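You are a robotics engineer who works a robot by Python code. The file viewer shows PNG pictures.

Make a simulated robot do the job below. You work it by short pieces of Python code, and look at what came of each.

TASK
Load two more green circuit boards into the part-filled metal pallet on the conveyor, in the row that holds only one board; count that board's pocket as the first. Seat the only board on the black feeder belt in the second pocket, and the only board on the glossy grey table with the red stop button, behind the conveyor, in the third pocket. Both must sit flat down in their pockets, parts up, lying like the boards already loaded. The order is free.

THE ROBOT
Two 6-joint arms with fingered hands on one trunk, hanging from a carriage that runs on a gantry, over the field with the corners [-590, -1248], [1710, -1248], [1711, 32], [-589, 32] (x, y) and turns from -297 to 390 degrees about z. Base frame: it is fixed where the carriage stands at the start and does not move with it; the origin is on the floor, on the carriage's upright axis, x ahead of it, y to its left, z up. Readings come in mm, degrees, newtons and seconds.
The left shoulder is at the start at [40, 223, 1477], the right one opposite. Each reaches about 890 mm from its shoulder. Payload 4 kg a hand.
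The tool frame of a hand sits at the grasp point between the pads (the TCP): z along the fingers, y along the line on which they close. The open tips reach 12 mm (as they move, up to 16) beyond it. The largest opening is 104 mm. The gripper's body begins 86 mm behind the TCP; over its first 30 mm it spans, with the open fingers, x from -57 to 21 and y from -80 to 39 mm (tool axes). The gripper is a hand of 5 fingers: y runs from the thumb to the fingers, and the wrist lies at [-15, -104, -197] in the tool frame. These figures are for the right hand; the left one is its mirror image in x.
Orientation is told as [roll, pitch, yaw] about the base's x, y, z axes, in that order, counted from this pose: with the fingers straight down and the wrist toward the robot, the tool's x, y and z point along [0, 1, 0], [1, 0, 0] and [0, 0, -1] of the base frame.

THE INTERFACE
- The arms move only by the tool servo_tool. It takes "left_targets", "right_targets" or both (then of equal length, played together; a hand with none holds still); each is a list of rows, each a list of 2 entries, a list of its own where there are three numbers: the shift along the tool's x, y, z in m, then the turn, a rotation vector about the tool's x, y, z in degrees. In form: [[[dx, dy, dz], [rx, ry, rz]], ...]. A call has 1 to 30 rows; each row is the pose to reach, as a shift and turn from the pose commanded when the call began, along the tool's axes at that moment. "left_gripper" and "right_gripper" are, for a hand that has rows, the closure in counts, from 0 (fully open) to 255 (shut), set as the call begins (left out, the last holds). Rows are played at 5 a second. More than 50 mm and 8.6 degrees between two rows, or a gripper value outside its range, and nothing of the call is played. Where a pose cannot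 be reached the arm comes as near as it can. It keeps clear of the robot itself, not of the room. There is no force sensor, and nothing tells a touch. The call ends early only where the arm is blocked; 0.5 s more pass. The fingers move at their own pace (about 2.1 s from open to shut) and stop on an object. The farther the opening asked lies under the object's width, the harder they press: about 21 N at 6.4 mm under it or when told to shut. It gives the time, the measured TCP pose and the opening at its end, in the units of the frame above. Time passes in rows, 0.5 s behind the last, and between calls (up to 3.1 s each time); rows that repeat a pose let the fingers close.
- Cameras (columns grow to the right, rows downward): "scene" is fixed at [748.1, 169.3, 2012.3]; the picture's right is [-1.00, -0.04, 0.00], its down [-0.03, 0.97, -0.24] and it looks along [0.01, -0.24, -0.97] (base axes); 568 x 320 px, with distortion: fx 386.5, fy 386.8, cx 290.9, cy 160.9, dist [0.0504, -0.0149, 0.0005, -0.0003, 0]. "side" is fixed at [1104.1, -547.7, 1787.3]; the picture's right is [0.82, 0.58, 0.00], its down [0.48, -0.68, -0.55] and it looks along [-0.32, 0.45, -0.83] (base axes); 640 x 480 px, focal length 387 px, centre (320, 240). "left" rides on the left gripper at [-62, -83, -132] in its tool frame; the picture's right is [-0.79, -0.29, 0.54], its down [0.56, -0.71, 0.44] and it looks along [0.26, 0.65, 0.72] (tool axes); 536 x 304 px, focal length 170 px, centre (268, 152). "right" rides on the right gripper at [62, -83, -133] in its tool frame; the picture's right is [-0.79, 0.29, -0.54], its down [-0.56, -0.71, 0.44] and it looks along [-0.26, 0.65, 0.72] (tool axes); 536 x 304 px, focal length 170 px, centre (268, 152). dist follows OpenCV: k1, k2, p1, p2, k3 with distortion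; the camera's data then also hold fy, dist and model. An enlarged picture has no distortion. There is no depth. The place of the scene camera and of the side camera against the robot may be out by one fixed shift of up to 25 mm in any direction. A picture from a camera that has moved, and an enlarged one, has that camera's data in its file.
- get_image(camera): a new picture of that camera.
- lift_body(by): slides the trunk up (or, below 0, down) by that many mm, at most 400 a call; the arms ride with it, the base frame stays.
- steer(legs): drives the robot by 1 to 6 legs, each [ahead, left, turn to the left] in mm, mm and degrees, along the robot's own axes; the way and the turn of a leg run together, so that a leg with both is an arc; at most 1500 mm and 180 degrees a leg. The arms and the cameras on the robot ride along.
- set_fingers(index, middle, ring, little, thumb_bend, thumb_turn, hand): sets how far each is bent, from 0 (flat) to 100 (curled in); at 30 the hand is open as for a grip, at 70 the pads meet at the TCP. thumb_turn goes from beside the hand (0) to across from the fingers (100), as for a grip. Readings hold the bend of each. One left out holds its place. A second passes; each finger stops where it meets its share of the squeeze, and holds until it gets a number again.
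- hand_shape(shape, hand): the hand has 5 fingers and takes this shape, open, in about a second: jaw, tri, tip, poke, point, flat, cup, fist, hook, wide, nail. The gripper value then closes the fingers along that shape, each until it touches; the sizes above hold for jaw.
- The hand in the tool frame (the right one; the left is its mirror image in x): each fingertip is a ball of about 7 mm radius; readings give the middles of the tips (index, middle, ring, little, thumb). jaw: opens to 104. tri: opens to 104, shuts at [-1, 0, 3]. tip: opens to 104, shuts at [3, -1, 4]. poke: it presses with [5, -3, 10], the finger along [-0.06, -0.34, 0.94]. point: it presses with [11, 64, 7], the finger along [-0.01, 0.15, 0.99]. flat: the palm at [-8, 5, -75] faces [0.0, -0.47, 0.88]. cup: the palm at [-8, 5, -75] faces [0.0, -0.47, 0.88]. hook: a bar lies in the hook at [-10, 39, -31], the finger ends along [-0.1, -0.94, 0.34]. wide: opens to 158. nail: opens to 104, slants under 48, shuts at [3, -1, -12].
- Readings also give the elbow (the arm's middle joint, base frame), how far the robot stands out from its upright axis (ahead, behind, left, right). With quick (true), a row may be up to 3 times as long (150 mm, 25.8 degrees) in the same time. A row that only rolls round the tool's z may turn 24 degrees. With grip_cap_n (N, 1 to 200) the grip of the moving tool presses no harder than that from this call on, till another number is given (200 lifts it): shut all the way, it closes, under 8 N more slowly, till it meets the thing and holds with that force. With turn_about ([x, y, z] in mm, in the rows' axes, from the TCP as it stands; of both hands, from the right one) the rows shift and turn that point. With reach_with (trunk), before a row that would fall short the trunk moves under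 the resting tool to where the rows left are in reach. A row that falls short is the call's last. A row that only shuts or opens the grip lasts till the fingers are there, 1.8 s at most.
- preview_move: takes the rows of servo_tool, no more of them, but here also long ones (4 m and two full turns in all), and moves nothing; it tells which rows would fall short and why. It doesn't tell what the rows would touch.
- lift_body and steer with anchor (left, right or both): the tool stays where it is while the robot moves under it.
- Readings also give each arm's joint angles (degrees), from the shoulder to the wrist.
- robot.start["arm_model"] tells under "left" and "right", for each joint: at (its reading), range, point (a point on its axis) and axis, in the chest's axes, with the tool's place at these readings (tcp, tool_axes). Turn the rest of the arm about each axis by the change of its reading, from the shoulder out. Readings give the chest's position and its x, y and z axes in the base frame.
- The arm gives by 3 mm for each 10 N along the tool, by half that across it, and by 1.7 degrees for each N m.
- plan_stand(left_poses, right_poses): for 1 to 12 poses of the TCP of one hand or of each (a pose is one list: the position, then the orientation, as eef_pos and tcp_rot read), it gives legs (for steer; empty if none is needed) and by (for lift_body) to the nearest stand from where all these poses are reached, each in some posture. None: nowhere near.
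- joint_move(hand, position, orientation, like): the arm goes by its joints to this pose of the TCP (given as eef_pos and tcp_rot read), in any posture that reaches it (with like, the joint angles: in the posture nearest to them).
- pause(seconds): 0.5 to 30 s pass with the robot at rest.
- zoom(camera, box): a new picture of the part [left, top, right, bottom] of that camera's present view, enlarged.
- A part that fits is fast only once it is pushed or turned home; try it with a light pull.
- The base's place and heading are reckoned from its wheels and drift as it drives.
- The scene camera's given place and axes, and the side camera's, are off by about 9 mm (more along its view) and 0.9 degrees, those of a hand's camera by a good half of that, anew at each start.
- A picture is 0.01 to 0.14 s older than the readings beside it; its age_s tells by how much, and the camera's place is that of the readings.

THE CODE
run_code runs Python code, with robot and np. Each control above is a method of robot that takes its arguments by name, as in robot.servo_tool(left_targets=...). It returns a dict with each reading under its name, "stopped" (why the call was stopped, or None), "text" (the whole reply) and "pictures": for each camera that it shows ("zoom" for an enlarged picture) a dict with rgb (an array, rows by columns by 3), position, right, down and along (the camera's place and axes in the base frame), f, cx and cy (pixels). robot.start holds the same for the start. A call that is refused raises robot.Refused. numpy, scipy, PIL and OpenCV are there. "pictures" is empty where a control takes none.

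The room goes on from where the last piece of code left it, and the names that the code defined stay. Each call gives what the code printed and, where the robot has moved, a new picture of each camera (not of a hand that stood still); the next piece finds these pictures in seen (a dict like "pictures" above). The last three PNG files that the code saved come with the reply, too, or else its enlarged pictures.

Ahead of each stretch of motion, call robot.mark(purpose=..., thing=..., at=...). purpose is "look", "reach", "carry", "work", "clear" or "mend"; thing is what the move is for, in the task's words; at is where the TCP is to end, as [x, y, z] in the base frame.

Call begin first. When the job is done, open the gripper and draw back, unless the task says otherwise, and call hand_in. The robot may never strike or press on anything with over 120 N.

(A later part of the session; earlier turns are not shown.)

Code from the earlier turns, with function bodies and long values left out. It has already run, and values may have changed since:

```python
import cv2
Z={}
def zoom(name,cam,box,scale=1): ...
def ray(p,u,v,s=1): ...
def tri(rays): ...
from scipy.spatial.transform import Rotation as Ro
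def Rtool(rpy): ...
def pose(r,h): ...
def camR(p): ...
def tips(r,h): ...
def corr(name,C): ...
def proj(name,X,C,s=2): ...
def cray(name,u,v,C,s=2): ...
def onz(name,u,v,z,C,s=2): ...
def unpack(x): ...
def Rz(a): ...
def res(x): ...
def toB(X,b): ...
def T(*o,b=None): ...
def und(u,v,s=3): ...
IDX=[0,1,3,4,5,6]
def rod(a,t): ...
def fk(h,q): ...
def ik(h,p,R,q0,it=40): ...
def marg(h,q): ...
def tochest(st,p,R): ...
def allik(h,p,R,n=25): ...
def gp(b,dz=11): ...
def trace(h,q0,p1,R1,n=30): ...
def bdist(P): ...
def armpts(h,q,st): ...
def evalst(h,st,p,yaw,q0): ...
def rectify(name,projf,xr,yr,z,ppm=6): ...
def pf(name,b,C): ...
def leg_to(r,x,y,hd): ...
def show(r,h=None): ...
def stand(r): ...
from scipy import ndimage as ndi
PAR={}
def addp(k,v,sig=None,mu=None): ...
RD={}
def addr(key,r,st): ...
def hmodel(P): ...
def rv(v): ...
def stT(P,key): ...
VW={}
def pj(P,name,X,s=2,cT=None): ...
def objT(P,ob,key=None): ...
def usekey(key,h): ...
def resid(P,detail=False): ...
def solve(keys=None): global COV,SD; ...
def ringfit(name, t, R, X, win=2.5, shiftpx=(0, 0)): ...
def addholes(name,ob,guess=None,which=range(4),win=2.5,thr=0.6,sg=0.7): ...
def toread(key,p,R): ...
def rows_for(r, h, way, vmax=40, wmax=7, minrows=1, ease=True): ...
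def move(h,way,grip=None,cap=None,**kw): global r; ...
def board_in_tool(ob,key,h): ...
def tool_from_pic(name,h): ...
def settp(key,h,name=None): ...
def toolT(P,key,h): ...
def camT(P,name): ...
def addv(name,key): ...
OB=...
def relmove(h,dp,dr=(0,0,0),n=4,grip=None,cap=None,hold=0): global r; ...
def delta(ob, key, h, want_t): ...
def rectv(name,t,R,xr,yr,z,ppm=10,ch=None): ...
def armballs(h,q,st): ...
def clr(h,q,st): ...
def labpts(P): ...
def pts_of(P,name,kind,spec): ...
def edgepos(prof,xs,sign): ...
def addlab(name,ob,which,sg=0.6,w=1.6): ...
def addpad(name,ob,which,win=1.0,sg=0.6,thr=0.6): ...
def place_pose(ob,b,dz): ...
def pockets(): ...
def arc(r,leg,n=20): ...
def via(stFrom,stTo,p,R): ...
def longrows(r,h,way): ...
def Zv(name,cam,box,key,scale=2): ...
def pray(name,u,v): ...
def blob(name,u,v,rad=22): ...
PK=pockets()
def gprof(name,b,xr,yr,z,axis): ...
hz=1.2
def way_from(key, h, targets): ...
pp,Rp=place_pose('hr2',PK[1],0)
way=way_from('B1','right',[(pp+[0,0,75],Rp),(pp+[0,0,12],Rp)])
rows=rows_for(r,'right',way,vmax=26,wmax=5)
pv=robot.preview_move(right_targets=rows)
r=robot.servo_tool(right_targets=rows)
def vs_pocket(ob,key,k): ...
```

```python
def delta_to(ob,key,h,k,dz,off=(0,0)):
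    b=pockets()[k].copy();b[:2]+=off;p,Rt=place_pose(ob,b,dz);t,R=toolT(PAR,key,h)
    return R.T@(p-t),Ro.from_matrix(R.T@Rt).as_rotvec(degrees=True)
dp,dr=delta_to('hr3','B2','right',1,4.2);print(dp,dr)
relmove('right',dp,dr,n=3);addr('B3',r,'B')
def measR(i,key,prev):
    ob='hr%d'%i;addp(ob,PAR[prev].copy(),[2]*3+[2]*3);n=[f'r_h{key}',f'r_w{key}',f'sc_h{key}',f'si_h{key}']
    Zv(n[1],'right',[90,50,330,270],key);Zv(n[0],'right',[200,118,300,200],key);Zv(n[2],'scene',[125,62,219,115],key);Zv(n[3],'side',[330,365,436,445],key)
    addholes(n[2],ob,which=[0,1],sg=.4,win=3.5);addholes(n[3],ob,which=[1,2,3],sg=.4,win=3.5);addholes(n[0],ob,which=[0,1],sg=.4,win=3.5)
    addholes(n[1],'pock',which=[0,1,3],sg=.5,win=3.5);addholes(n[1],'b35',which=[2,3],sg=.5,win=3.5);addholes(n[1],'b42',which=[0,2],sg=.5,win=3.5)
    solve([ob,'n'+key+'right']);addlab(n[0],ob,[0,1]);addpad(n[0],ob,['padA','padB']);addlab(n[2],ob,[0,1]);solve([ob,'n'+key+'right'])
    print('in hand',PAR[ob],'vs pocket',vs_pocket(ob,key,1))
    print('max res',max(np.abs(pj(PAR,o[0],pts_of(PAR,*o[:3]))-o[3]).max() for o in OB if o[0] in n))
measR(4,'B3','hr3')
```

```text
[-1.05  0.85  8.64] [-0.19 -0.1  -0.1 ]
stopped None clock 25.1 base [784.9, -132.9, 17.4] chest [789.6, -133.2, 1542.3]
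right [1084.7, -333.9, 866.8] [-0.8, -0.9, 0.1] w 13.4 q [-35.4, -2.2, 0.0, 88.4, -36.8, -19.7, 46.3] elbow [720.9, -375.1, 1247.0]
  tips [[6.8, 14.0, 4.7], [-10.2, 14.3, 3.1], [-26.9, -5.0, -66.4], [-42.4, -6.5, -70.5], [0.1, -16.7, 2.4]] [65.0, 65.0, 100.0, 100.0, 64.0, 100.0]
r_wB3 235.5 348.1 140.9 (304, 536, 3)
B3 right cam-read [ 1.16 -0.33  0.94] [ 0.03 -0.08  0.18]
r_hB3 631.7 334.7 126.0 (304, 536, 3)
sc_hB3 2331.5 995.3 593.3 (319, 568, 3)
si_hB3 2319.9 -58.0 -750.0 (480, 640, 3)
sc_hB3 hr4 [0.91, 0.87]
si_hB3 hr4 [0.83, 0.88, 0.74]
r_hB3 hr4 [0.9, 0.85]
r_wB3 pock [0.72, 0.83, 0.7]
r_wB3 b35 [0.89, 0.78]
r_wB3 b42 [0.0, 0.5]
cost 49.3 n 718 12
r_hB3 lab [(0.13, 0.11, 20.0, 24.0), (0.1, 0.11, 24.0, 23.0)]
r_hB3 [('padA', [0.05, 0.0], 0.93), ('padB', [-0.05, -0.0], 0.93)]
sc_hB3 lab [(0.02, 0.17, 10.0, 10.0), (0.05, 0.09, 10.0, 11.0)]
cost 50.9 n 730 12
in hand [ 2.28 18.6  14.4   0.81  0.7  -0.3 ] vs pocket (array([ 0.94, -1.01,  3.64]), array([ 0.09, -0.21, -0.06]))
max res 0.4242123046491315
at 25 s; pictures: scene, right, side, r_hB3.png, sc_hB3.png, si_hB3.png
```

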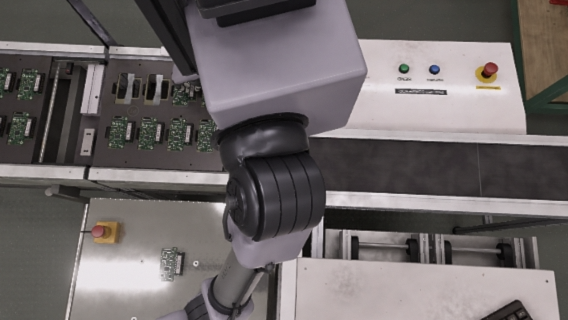

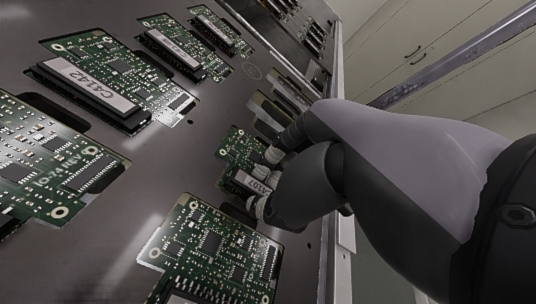

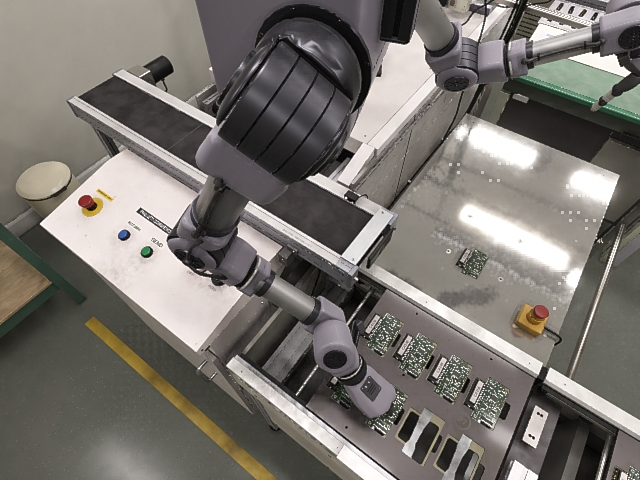

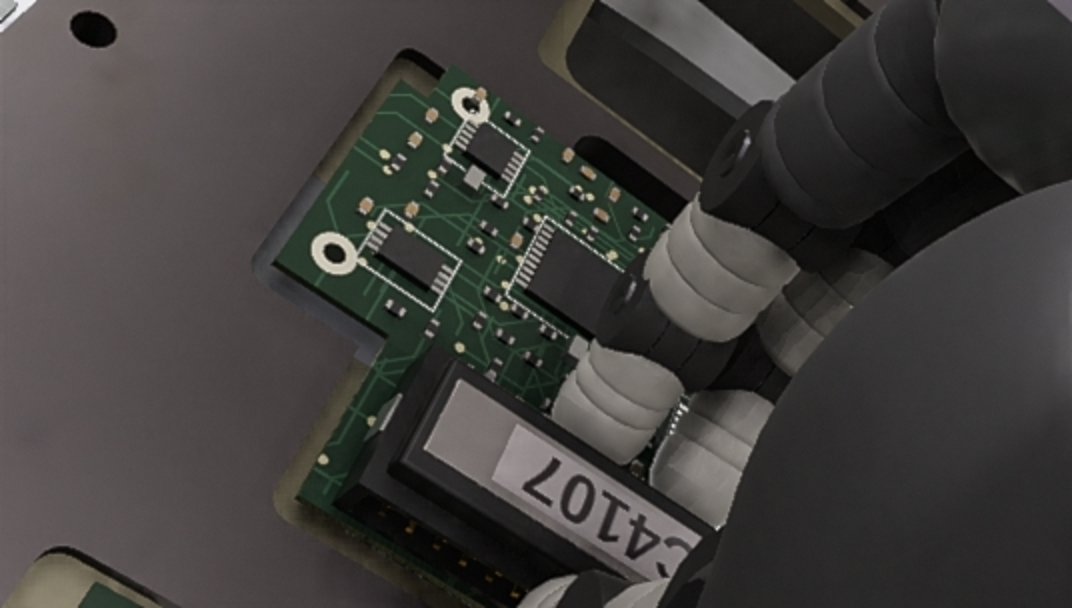

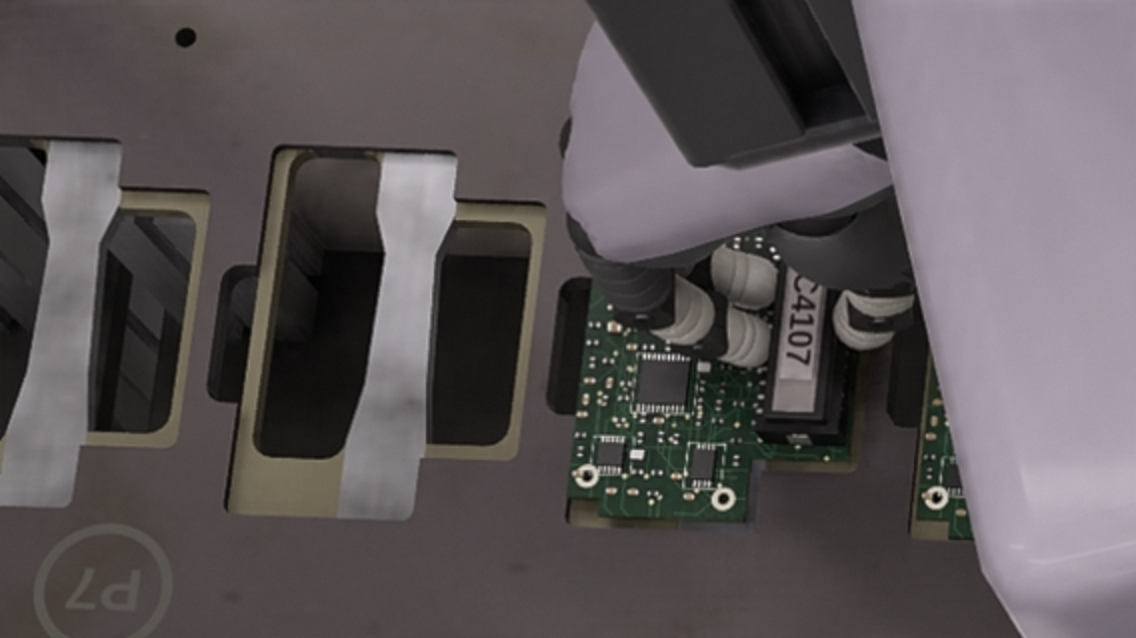

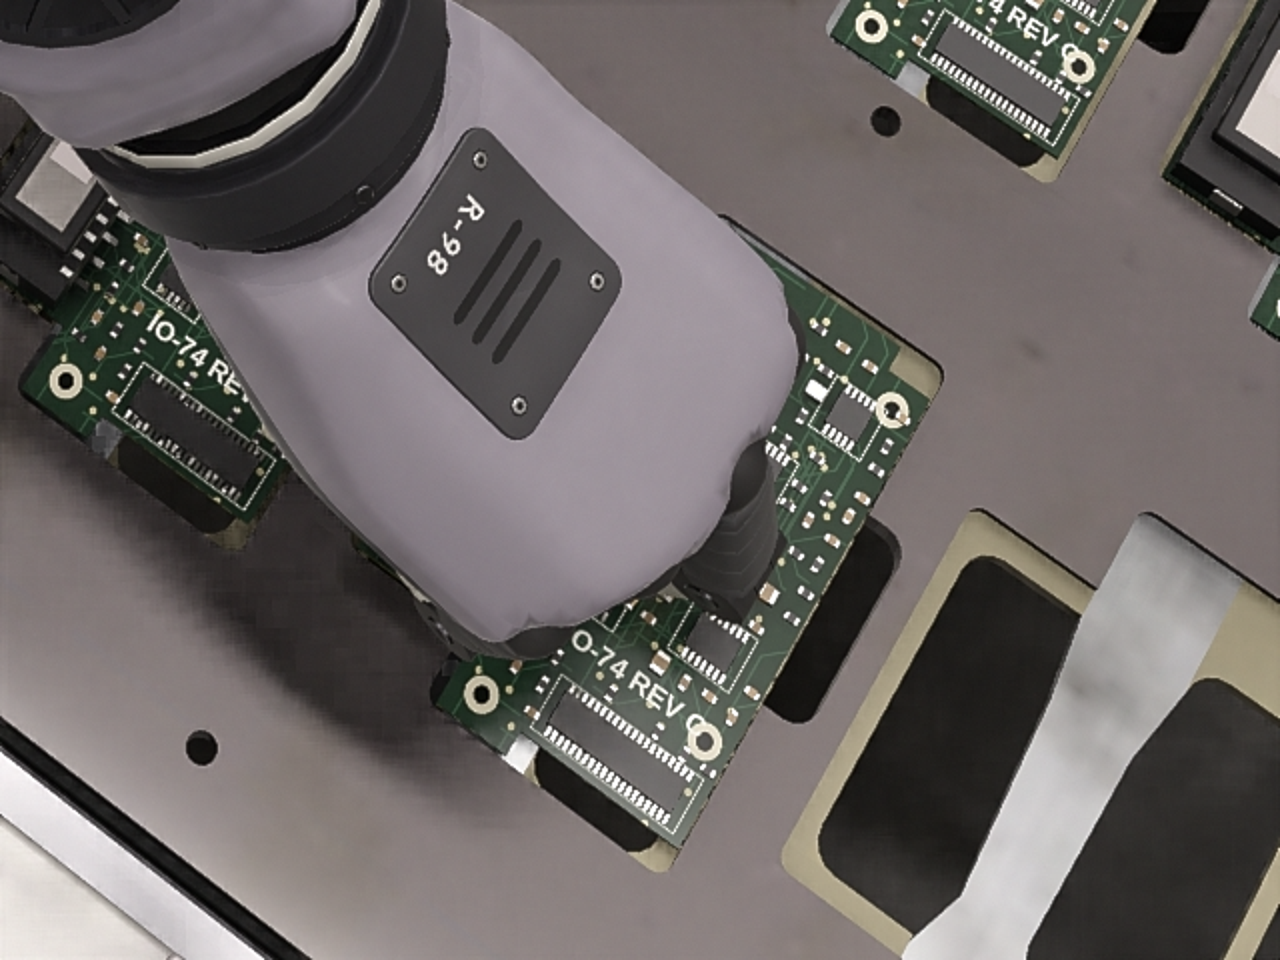

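```python
t_,R_=toolT(PAR,'B3','right')
rows=[[(R_.T@np.array(d)/1000).tolist(),[0,0,0]] for d in[(-0.6,0.65,-0.6),(-0.65,0.7,-2.5),(-0.65,0.7,-4.3)]]
r=robot.servo_tool(right_targets=rows);show(r,'right');addr('B4',r,'B')
measR(5,'B4','hr4')
```

```text
stopped None clock 26.1 base [784.9, -132.9, 17.4] chest [789.6, -133.2, 1542.3]
right [1084.3, -333.1, 862.9] [-0.8, -0.9, 0.1] w 13.4 q [-35.0, -2.2, 0.0, 87.2, -38.3, -19.0, 47.9] elbow [724.6, -374.1, 1245.3]
  tips [[6.8, 14.0, 4.7], [-10.2, 14.3, 3.1], [-26.9, -5.0, -66.4], [-42.4, -6.5, -70.5], [0.1, -16.7, 2.4]] [65.0, 65.0, 100.0, 100.0, 64.0, 100.0]
r_wB4 235.5 348.1 140.9 (304, 536, 3)
B4 right cam-read [ 1.52 -1.32  0.95] [0.08 0.01 0.11]
r_hB4 631.7 334.7 126.0 (304, 536, 3)
sc_hB4 2331.5 995.3 593.3 (319, 568, 3)
si_hB4 2319.9 -58.0 -750.0 (480, 640, 3)
sc_hB4 hr5 [0.9, 0.89]
si_hB4 hr5 [0.84, 0.88, 0.73]
r_hB4 hr5 [0.89, 0.86]
r_wB4 pock [0.76, 0.84, 0.62]
r_wB4 b35 [0.89, 0.77]
r_wB4 b42 [0.0, 0.5]
cost 51.9 n 766 12
r_hB4 lab [(0.03, 0.1, 20.0, 25.0), (0.01, 0.09, 25.0, 23.0)]
r_hB4 [('padA', [0.0, 0.0], 0.95), ('padB', [-0.05, -0.0], 0.96)]
sc_hB4 lab [(-0.01, 0.1, 10.0, 12.0), (-0.06, 0.02, 10.0, 10.0)]
cost 52.7 n 778 12
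in hand [ 2.23 18.54 14.31  0.54  0.83 -0.26] vs pocket (array([ 0.8 , -0.14,  0.1 ]), array([-0.17, -0.1 ,  0.02]))
max res 0.3080378993711861
at 26 s; pictures: scene, right, side, r_hB4.png, sc_hB4.png, si_hB4.png
```

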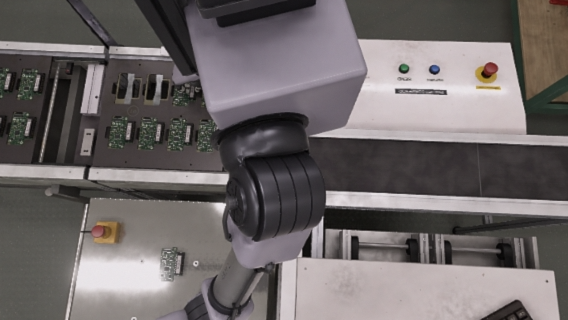

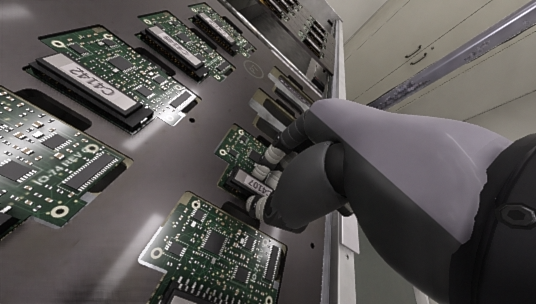

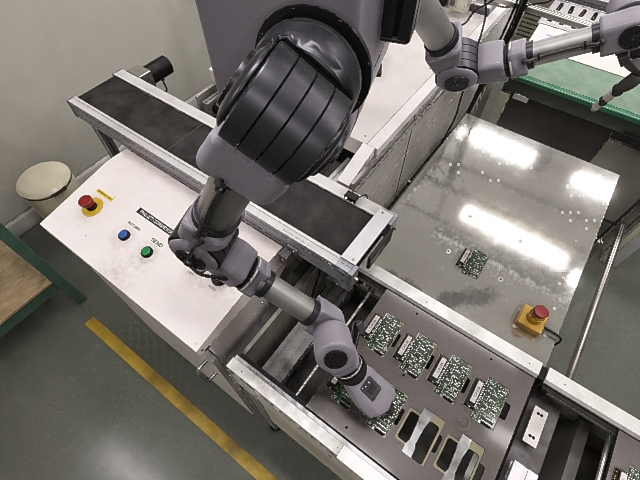

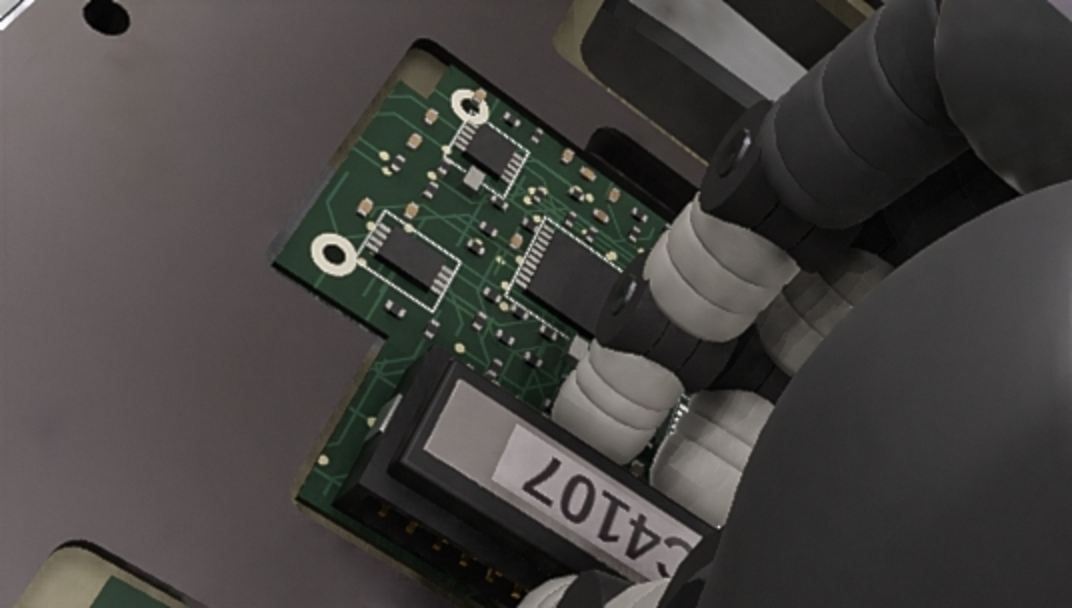

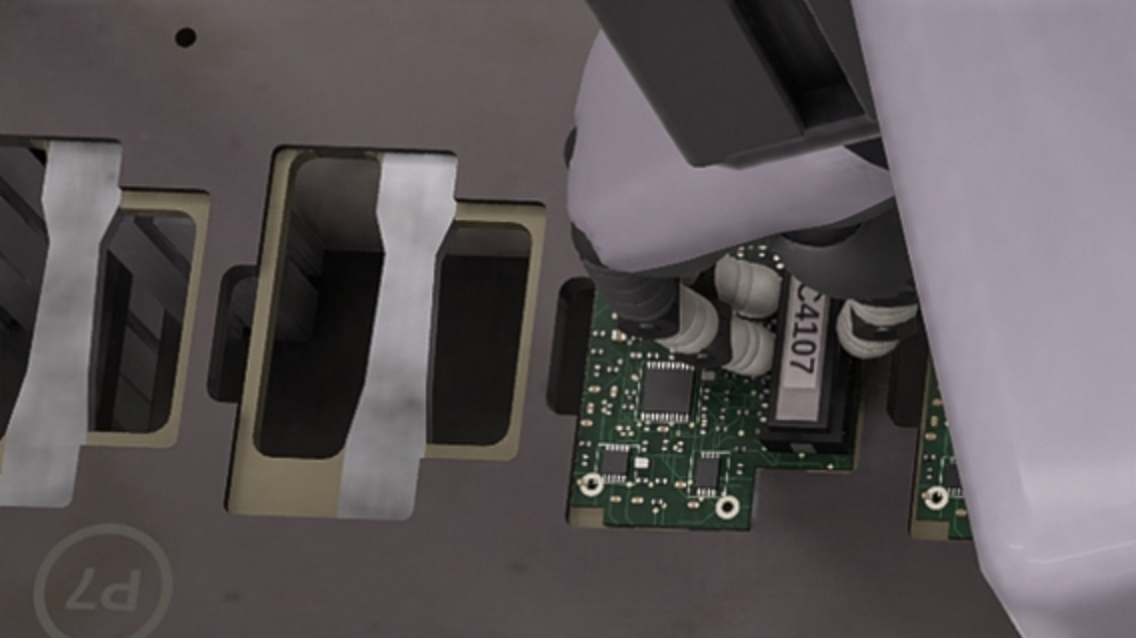

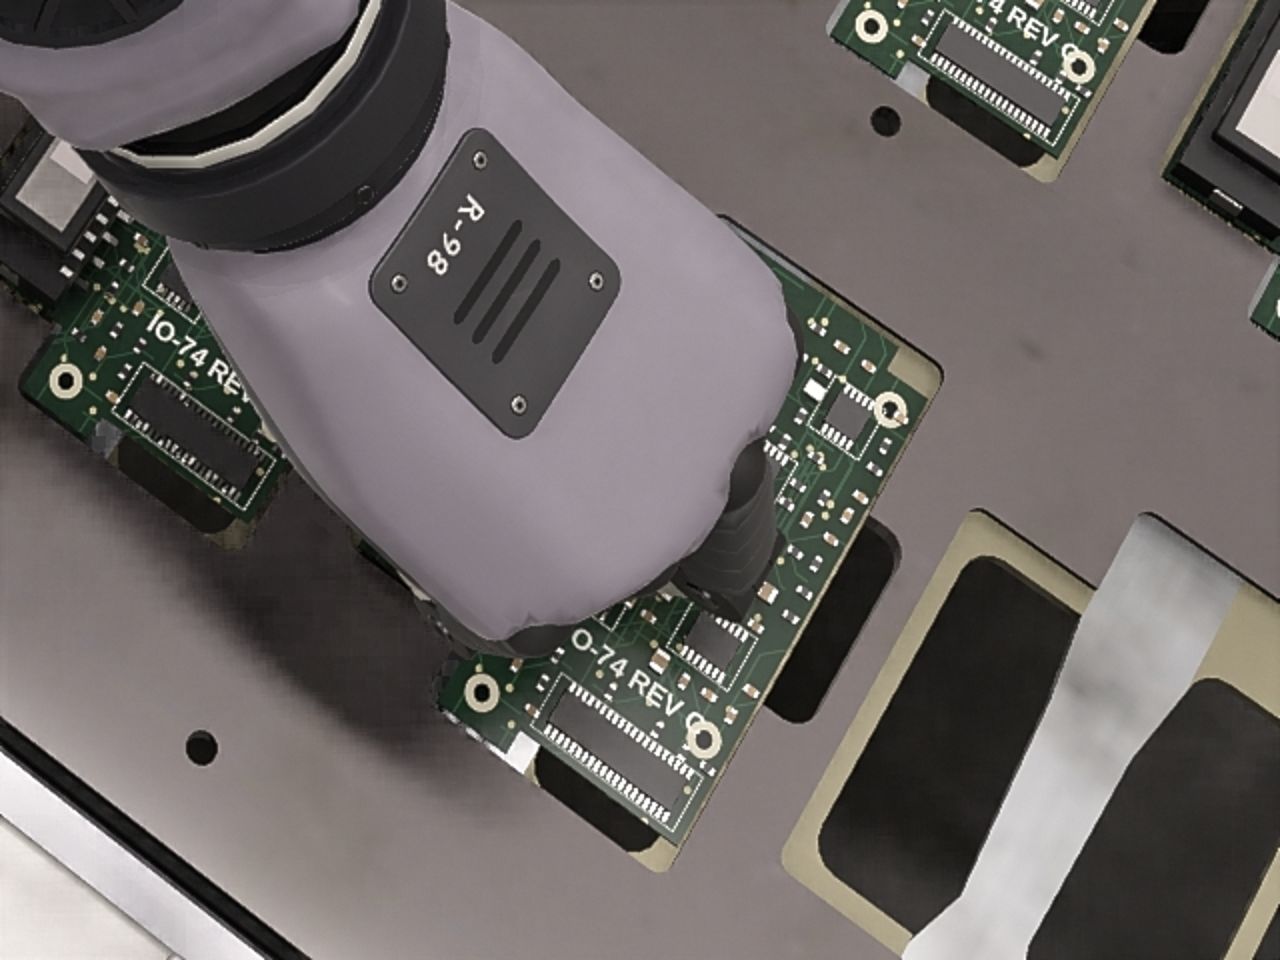

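```python
t_,R_=toolT(PAR,'B4','right')
Rend=Rtool([0,0,8]);drv=Ro.from_matrix(R_.T@Rend).as_rotvec(degrees=True)
D=[((0,0,0.5),0),((0,0,0.8),0),((0,0,1),0),((0,0,2),0),((0,0,8),0),((0,0,22),0),((2,-2,45),.15),((7,-5,75),.45),((13,-9,103),.75),((17,-12,120),.95),((18,-13,126),1)]
rows=[[(R_.T@np.array(d)/1000).tolist(),(drv*f).tolist()] for d,f in D]
pv=robot.preview_move(right_targets=rows);print(pv['text'].split('\n')[0]);assert 'every row' in pv['text']
robot.mark(purpose='clear',thing='board in the second pocket',at=[float(v) for v in t_+D[-1][0]])
r=robot.servo_tool(right_targets=rows,right_gripper=160);show(r);addr('B5',r,'B')
Zv('r_c1','right',[130,130,290,290],'B5');Zv('sc_c1','scene',[125,62,219,115],'B5');Zv('si_c1','side',[330,365,436,445],'B5')
addp('new2',PK[1].copy())
addholes('sc_c1','new2',sg=.4);addholes('r_c1','new2',sg=.4,win=4);addholes('si_c1','new2',sg=.4);addholes('r_c1','pock',sg=.4,win=4)
solve(['new2','nB5right']);print(PAR['new2']-pockets()[1])
```

```text
every row is in reach
stopped None clock 29.7 base [784.9, -132.8, 17.4] chest [789.5, -133.2, 1542.3]
left [1228.3, 446.9, 1207.2] [0.0, 0.0, 17.4] w 103.7 q [26.1, 25.7, 0.0, 93.4, 25.4, -82.2, 1.5] elbow [873.9, 281.9, 1276.8]
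  tips [[-10.9, 58.7, 3.1], [10.3, 59.3, 4.1], [30.7, 59.3, -0.3], [54.1, 55.2, -18.0], [-0.1, -59.1, 2.6]] [30.0, 30.0, 30.0, 30.0, 30.0, 98.0]
right [1101.8, -345.5, 988.1] [-0.2, 0.3, 7.9] w 38.4 q [-42.5, 2.2, 0.0, 120.7, -7.9, -42.3, 15.4] elbow [697.7, -410.0, 1267.7]
  tips [[7.5, 26.6, 3.9], [-10.0, 26.7, 4.0], [-26.4, -7.3, -55.9], [-41.3, -9.4, -62.4], [0.0, -28.2, 2.8]] [55.0, 55.0, 95.0, 96.0, 55.0, 100.0]
r_c1 323.8 378.2 41.8 (304, 536, 3)
B5 right cam-read [ 0.86 -1.07 -0.68] [ 0.03 -0.31  0.2 ]
sc_c1 2331.5 995.3 593.3 (319, 568, 3)
si_c1 2319.9 -58.0 -750.0 (480, 640, 3)
sc_c1 new2 [0.91, 0.88, 0.9, 0.82]
r_c1 new2 [0.89, 0.85, 0.88, 0.82]
si_c1 new2 [0.0, 0.33, 0.87, 0.76]
r_c1 pock [0.65, 0.46, 0.0, 0.82]
cost 53.7 n 808 10
[ 0.64 -0.19 -0.04 -0.66]
at 30 s; pictures: scene, right, side, r_c1.png, sc_c1.png, si_c1.png
```

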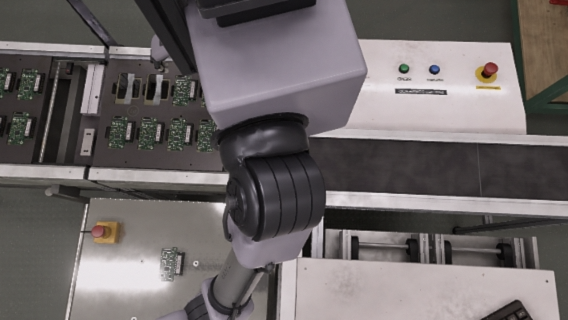

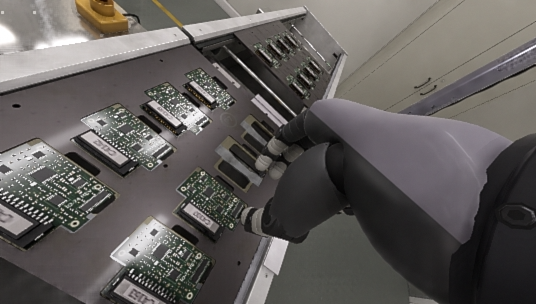

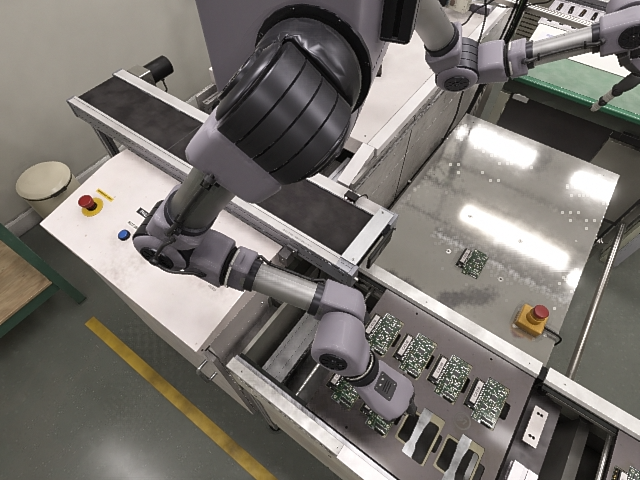

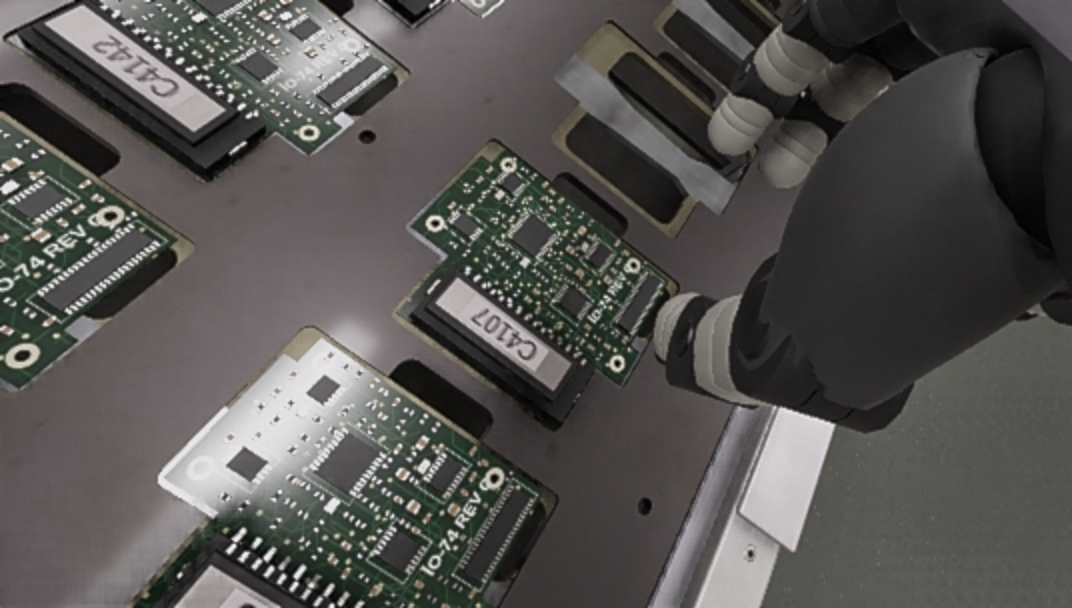

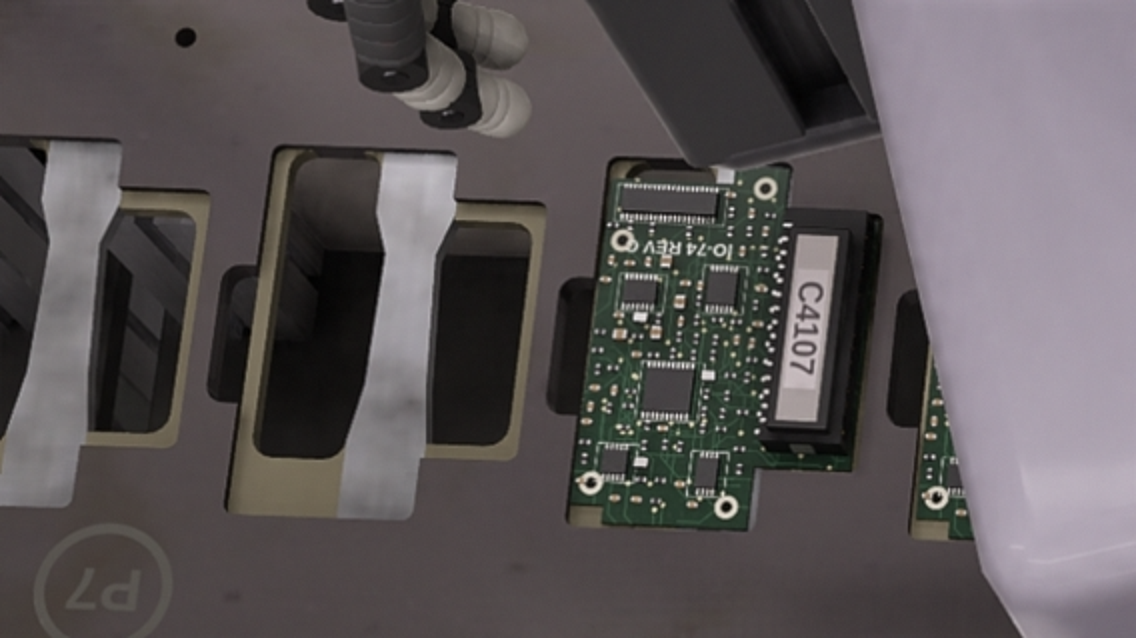

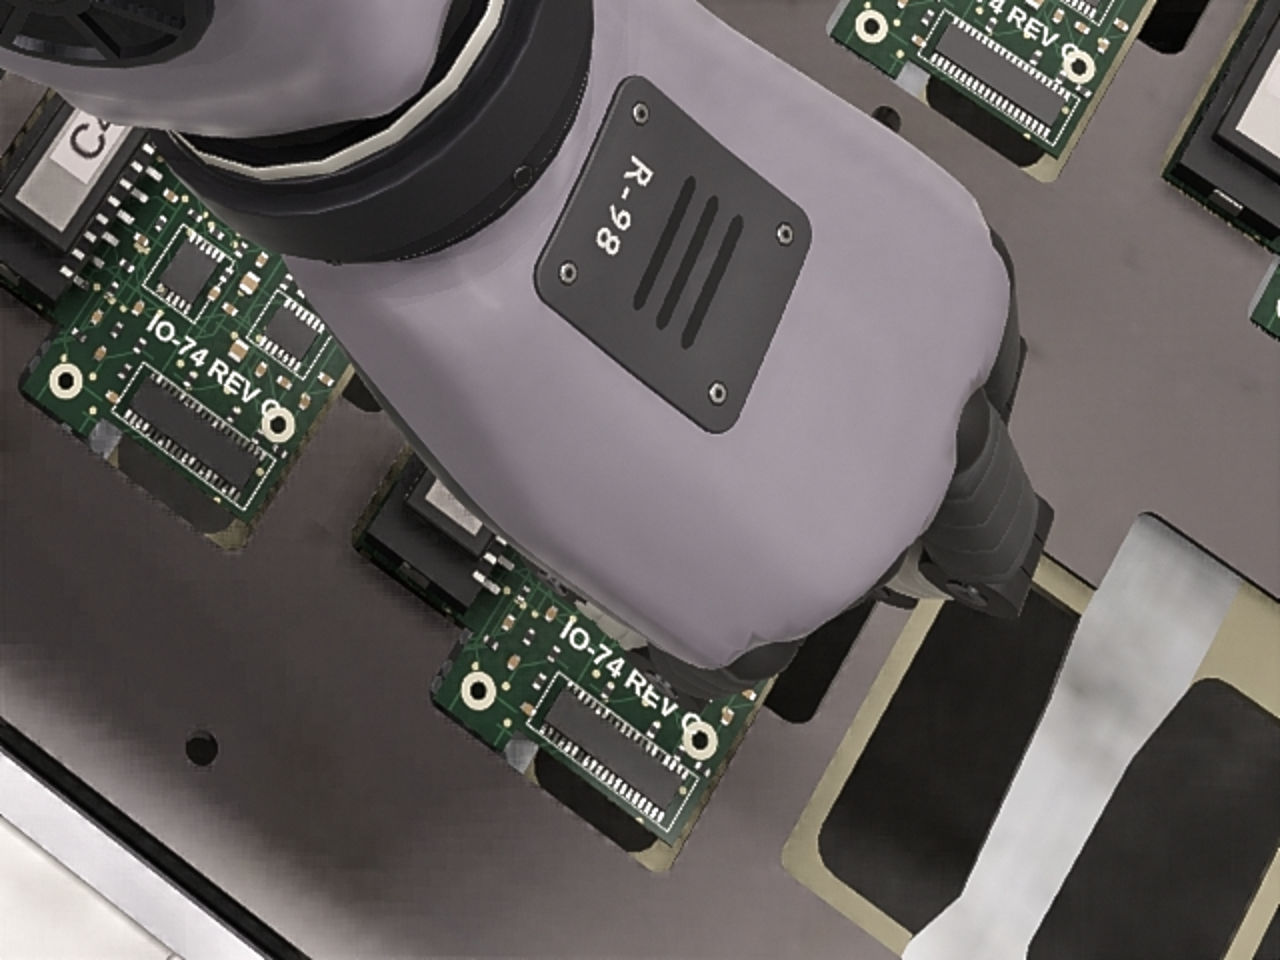

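```python
tb=PAR['tab'];g=tb[:3]+Rz(tb[3])@[-20.1,-2,14.3]
settp('B5','left')
way=way_from('B5','left',[(g+[25,35,190],Rtool([0,0,4])),(g+[0,0,30],Rtool([0,0,tb[3]]))])
st=stand(r);q=np.array(r['left_joint angles'])
for w in way:
    q,e,mm,dm,Q=trace('left',q,*tochest(st,*w));print('  L',np.round(q[IDX]),round(e,1),round(mm),min(clr('left',q_,st) for q_ in Q))
rows=rows_for(r,'left',way,vmax=40,wmax=6)
pv=robot.preview_move(left_targets=rows);print(len(rows),pv['text'].split('\n')[0]);assert 'every row' in pv['text']
robot.mark(purpose='reach',thing='board on the glossy grey table',at=[float(v) for v in g])
r=robot.hand_shape(shape='tri',hand='left')
r=robot.servo_tool(left_targets=rows,left_gripper=160);show(r);addr('B6',r,'B')
Zv('l_t8','left',[221,130,341,230],'B6');Zv('sc_t8','scene',[125,238,219,291],'B6');Zv('si_t8','side',[425,200,531,280],'B6')
for n in('l_t8','sc_t8','si_t8'):
    print(n,pj(PAR,n,pts_of(PAR,n,'hole',('tab',[0,1,2,3]))).round().tolist(),pj(PAR,n,pts_of(PAR,n,'screw',('left',[0,1,2,3]))).round().tolist(),pj(PAR,n,pts_of(PAR,n,'tip',('left',[0,1,4]))).round().tolist())
```

```text
L [ -8.   3.  97.  12. -54. -16.] 0.0 26 (72, 'cab')
  L [ -1.   0.  61.  24. -26. -36.] 0.0 23 (51, 'cab')
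16 every row is in reach
stopped None clock 34.3 base [784.9, -132.9, 17.4] chest [789.6, -133.2, 1542.3]
left [1096.0, 212.2, 796.8] [0.0, -0.1, 0.0] w 37.2 q [-1.4, 0.4, 0.0, 61.3, 24.8, -26.2, -36.2] elbow [781.4, 100.9, 1198.6]
  tips [[-7.6, 26.9, 4.4], [10.0, 26.2, 4.0], [26.2, -7.6, -55.0], [41.8, -9.5, -61.3], [0.5, -28.1, 4.5]] [55.0, 55.0, 95.0, 96.0, 57.0, 100.0]
right [1102.1, -345.4, 987.9] [-0.2, 0.2, 7.8] w 38.4 q [-42.4, 2.2, 0.0, 120.7, -7.9, -42.2, 15.5] elbow [697.7, -410.0, 1267.7]
  tips [[7.5, 26.6, 3.9], [-10.0, 26.7, 4.0], [-26.4, -7.3, -55.9], [-41.3, -9.4, -62.4], [0.0, -28.2, 2.8]] [55.0, 55.0, 95.0, 96.0, 55.0, 100.0]
l_t8 518.0 228.5 66.9 (304, 536, 3)
B6 left cam-read [1.56 0.03 0.19] [ 0.01 -0.06 -0.11]
sc_t8 2331.5 994.1 -459.4 (319, 568, 3)
si_t8 2319.9 -628.0 240.0 (480, 640, 3)
l_t8 [[386.0, 437.0], [366.0, 287.0], [756.0, 208.0], [610.0, 123.0]] [[-956.0, 295.0], [-774.0, 61.0], [-328.0, -26.0], [-487.0, 137.0]] [[473.0, 211.0], [396.0, 265.0], [539.0, 526.0]]
sc_t8 [[562.0, 499.0], [423.0, 472.0], [601.0, 137.0], [455.0, 197.0]] [[520.0, 492.0], [529.0, 381.0], [447.0, 373.0], [436.0, 483.0]] [[511.0, 293.0], [506.0, 365.0], [723.0, 335.0]]
si_t8 [[618.0, 611.0], [745.0, 695.0], [472.0, 861.0], [637.0, 888.0]] [[671.0, 154.0], [633.0, 221.0], [707.0, 318.0], [746.0, 250.0]] [[612.0, 683.0], [638.0, 632.0], [420.0, 553.0]]
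at 34 s; pictures: scene, left, side, l_t8.png, sc_t8.png, si_t8.png
```

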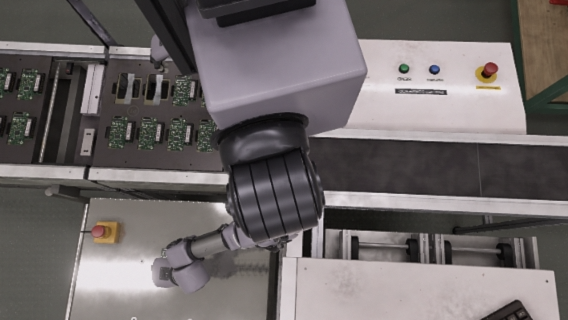

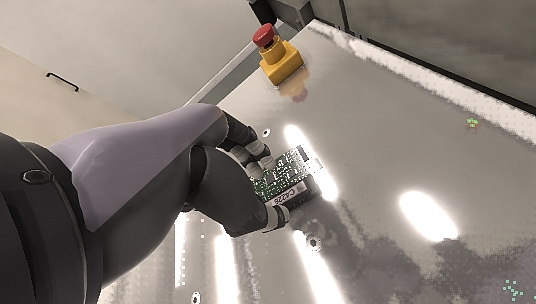

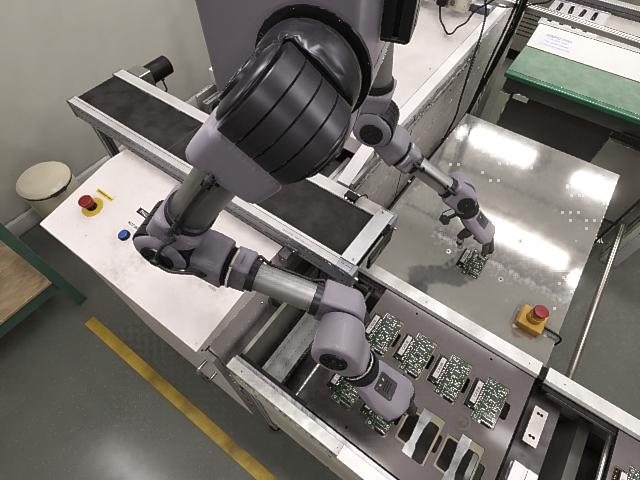

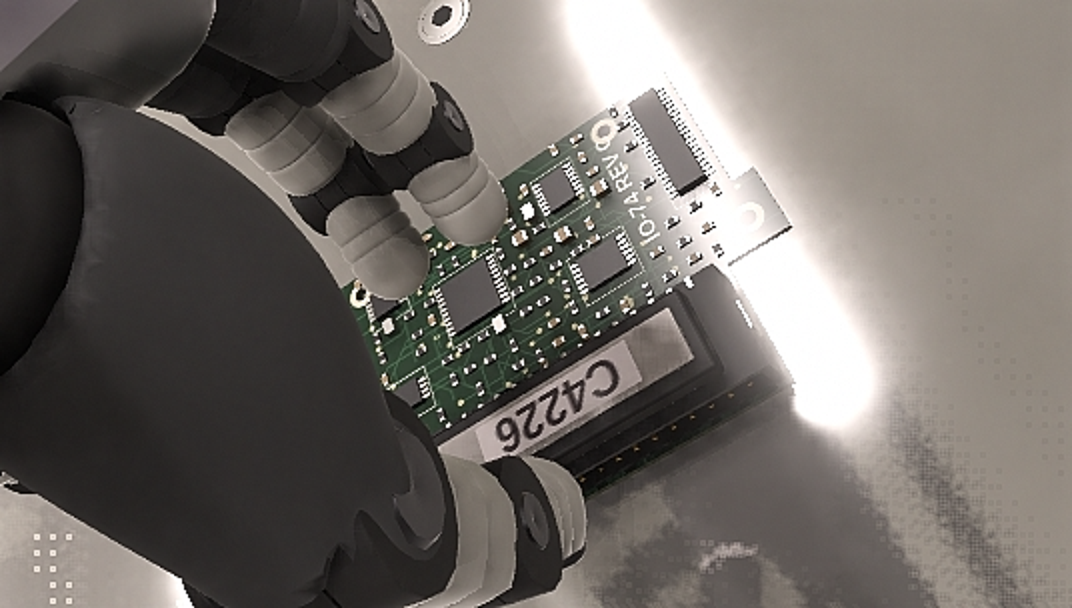

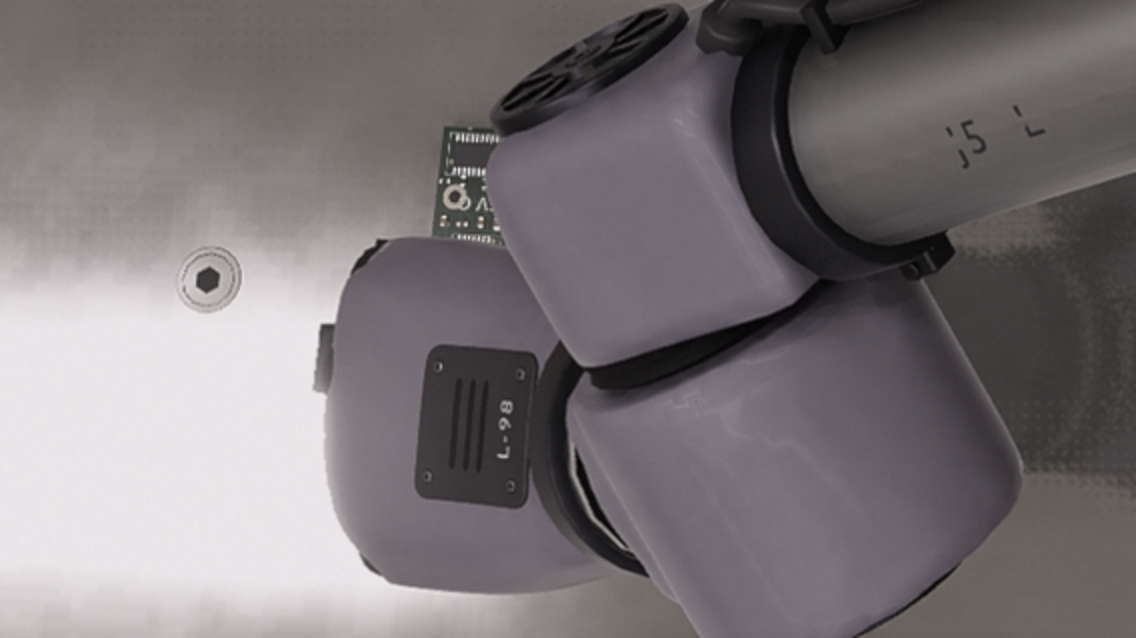

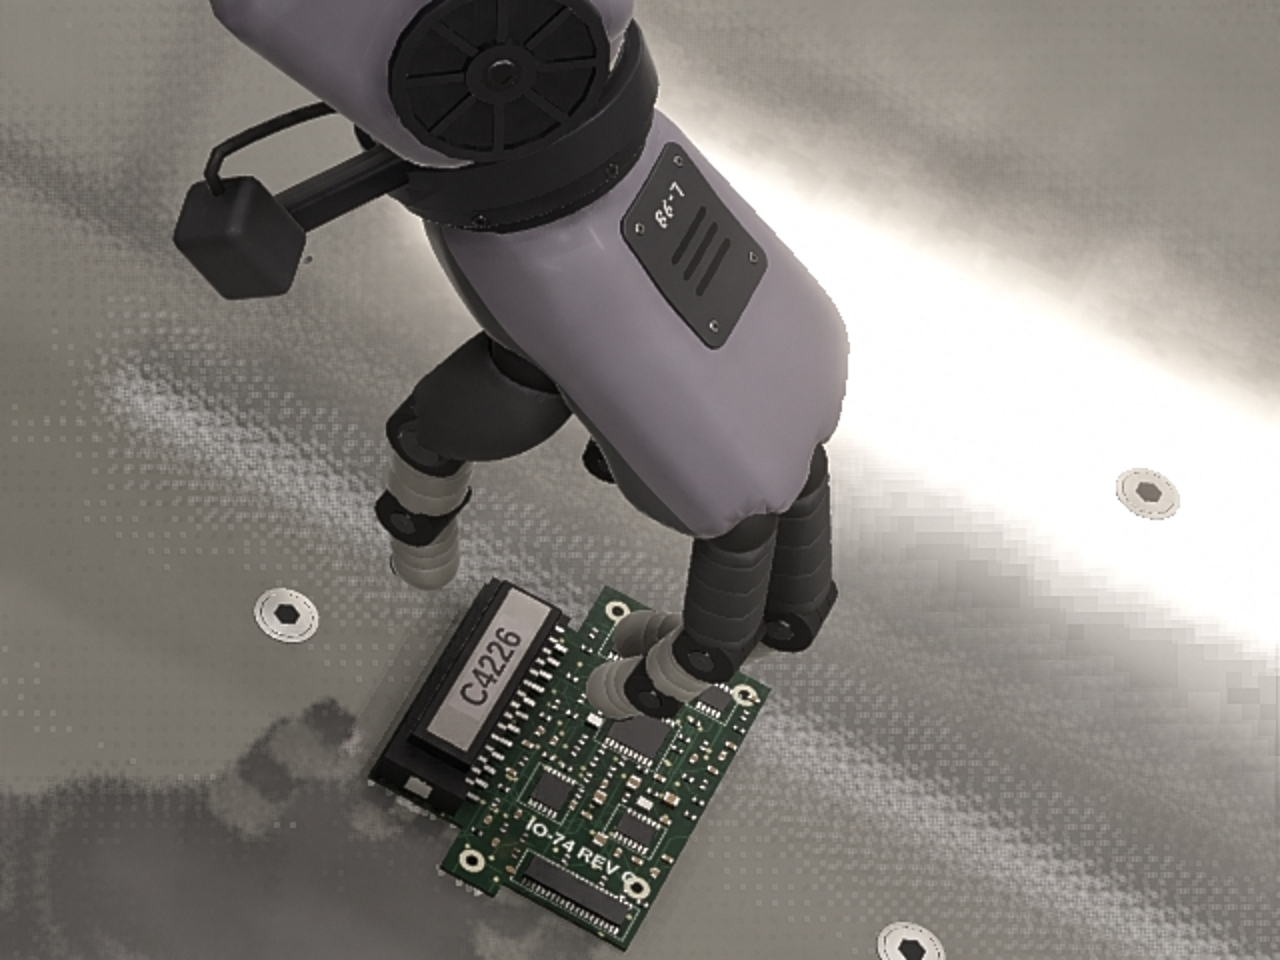

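```python
OB.append(('sc_t8','screw',('left',[0,1,2,3]),np.array([(511,485.5),(520.5,374),(438,366.5),(427,477)]),0.8))
OB.append(('si_t8','screw',('left',[0,1,2,3]),np.array([(678.5,160.5),(640,229),(714,326),(753.5,257)]),0.8))
addholes('l_t8','tab',[(360,295),(749,215),(604,131)],[1,2,3],sg=.6,thr=.55)
solve(['nB6left','left']);addlab('l_t8','tab',[2,3])
addp('tscrew',[1185,215,751]);OB.append(('sc_t8','pt',['tscrew'],np.array([(208,279.5)]),.8));OB.append(('si_t8','pt',['tscrew'],np.array([(910.5,949.5)]),.8));OB.append(('l_t8','pt',['tscrew'],np.array([(443,16)]),.8));OB.append(('l_tab','pt',['tscrew'],np.array([(465,310)]),.8))
solve()
for k in('left','stB','nB6left','tab','tscrew'):print(k,PAR[k],SD[k])
print(board_in_tool('tab','B6','left'))
for o in OB:
    if 't8' in o[0]:print(o[:3],np.round((pj(PAR,o[0],pts_of(PAR,*o[:3]))-o[3]).ravel(),1))
print(delta('tab','B6','left',[2,19.3,14.3]))
```

```text
l_t8 tab [0.72, 0.42, 0.69]
cost 63.7 n 840 12
l_t8 lab [(0.26, 0.25, 33.0, 29.0), (0.39, 0.24, 19.0, 22.0)]
cost 59.2 n 852 222
left [-1.22 -1.11 -2.81  0.05 -0.26 -0.17] [0.52 0.57 0.56 0.1  0.08 0.08]
stB [-0.71  0.74 -0.02] [0.85 0.87 0.07]
nB6left [ 0.85 -0.72  0.04  0.03  0.02  0.04] [0.55 0.5  0.39 0.09 0.09 0.08]
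tab [1115.47  212.93  752.02   -0.  ] [0.85 0.98 0.6  0.08]
tscrew [1215.23  207.4   751.37] [0.93 1.07 0.66]
(array([ 0.81, 18.33, 44.94]), array([-0.03,  0.11,  0.04]))
('sc_t8', 'screw', ('left', [0, 1, 2, 3])) [-0.   0.2 -0.4  0.2 -0.   0.2  0.1 -0.5]
('si_t8', 'screw', ('left', [0, 1, 2, 3])) [-0.3  0.3 -0.4 -0.5  0.3 -0.2 -0.2  0.3]
('l_t8', 'hole', ('tab', [1, 3])) [ 0.1 -0.2 -0.1  0.1]
('l_t8', 'lab', ('tab', [2, 3])) [ 0.1 -0.2  0.2  0.2]
('sc_t8', 'pt', ['tscrew']) [0.7 0.2]
('si_t8', 'pt', ['tscrew']) [0.5 0.4]
('l_t8', 'pt', ['tscrew']) [-0.6  0.2]
(array([-1.2 , -0.94, 30.6 ]), array([ 0.11, -0.03, -0.04]))
at 34 s; pictures: none, as the robot has not moved
```

```python
dp,dr=delta('tab','B6','left',[1.5,19.3,14.3])
relmove('left',dp,dr,n=5,grip=172);addr('B7',r,'B')
Zv('l_t9','left',[221,115,341,215],'B7');Zv('sc_t9','scene',[125,238,219,291],'B7');Zv('si_t9','side',[425,210,531,290],'B7')
def addscrews(name,h,which=range(4),win=14,sg=.8):
    im=np.asarray(Z[name]['rgb'],float).mean(2);big=cv2.resize(im,None,fx=2,fy=2,interpolation=cv2.INTER_CUBIC).astype(np.float32)
    t,R=toolT(PAR,VW[name],h);sc_=PAR['screws'].reshape(4,3)*([-1,1,1] if h=='left' else 1);W=sc_@R.T+t
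    e1=W[1]-W[0];e1/=np.linalg.norm(e1);e2=W[3]-W[0];e2-=e1*(e1@e2);e2/=np.linalg.norm(e2);Rp=np.c_[e1,e2,np.cross(e1,e2)];I=[];U=[];ss=[]
    for i in which:
        im,xs,ys=rectv(name,W[i],Rp,(-4.5,4.5),(-4.5,4.5),0,10);g2=np.arange(-20,21)/10;rr=np.hypot(*np.meshgrid(g2,g2))
        tp=ndi.gaussian_filter(((rr>.65)&(rr<1.3)).astype(np.float32),2);s=cv2.matchTemplate(np.ascontiguousarray(im[...,1]),tp,cv2.TM_CCOEFF_NORMED);j,k=np.unravel_index(s.argmax(),s.shape);ss.append(round(float(s.max()),2))
        if s.max()>.5:I.append(i);U.append(pj(PAR,name,W[i]+e1*xs[k+20]+e2*ys[j+20])[0])
    print(name,'screws',ss,np.round(U).tolist())
    if I:OB.append((name,'screw',(h,I),np.array(U),sg))
addscrews('sc_t9','left',sg=1.2);addscrews('si_t9','left',sg=1.2);addholes('l_t9','tab',which=[2,3],sg=.6,win=3.5)
solve(['nB7left']);addlab('l_t9','tab',[2,3]);solve(['nB7left']);print(board_in_tool('tab','B7','left'))
```

```text
stopped None clock 35.5 base [784.9, -132.9, 17.4] chest [789.6, -133.3, 1542.3]
left [1095.5, 209.8, 766.2] [-0.1, -0.1, 0.0] w 33.5 q [3.9, 0.7, 0.0, 49.0, 33.6, -20.2, -45.5] elbow [810.0, 110.8, 1203.6]
  tips [[-7.7, 23.9, 3.9], [9.5, 23.1, 4.9], [26.2, -7.6, -55.0], [42.2, -9.4, -62.2], [0.1, -25.7, 3.3]] [57.0, 57.0, 95.0, 96.0, 57.0, 100.0]
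l_t9 518.0 228.5 112.5 (304, 536, 3)
B7 left cam-read [ 0.7   0.94 -0.7 ] [ 0.07  0.1  -0.16]
sc_t9 2331.5 994.1 -459.4 (319, 568, 3)
si_t9 2319.9 -628.0 180.0 (480, 640, 3)
sc_t9 screws [0.66, 0.7, 0.68, 0.65] [[555.0, 474.0], [564.0, 365.0], [484.0, 358.0], [474.0, 465.0]]
si_t9 screws [0.69, 0.71, 0.77, 0.71] [[631.0, 123.0], [592.0, 190.0], [666.0, 285.0], [704.0, 217.0]]
l_t9 tab [0.53, 0.74]
cost 62.2 n 876 6
l_t9 lab [(-0.13, 0.02, 20.0, 34.0), (-0.04, -0.01, 15.0, 31.0)]
cost 62.6 n 880 6
(array([ 1.75, 18.67, 14.02]), array([0.02, 0.11, 0.03]))
at 36 s; pictures: scene, left, side, l_t9.png, sc_t9.png, si_t9.png
```

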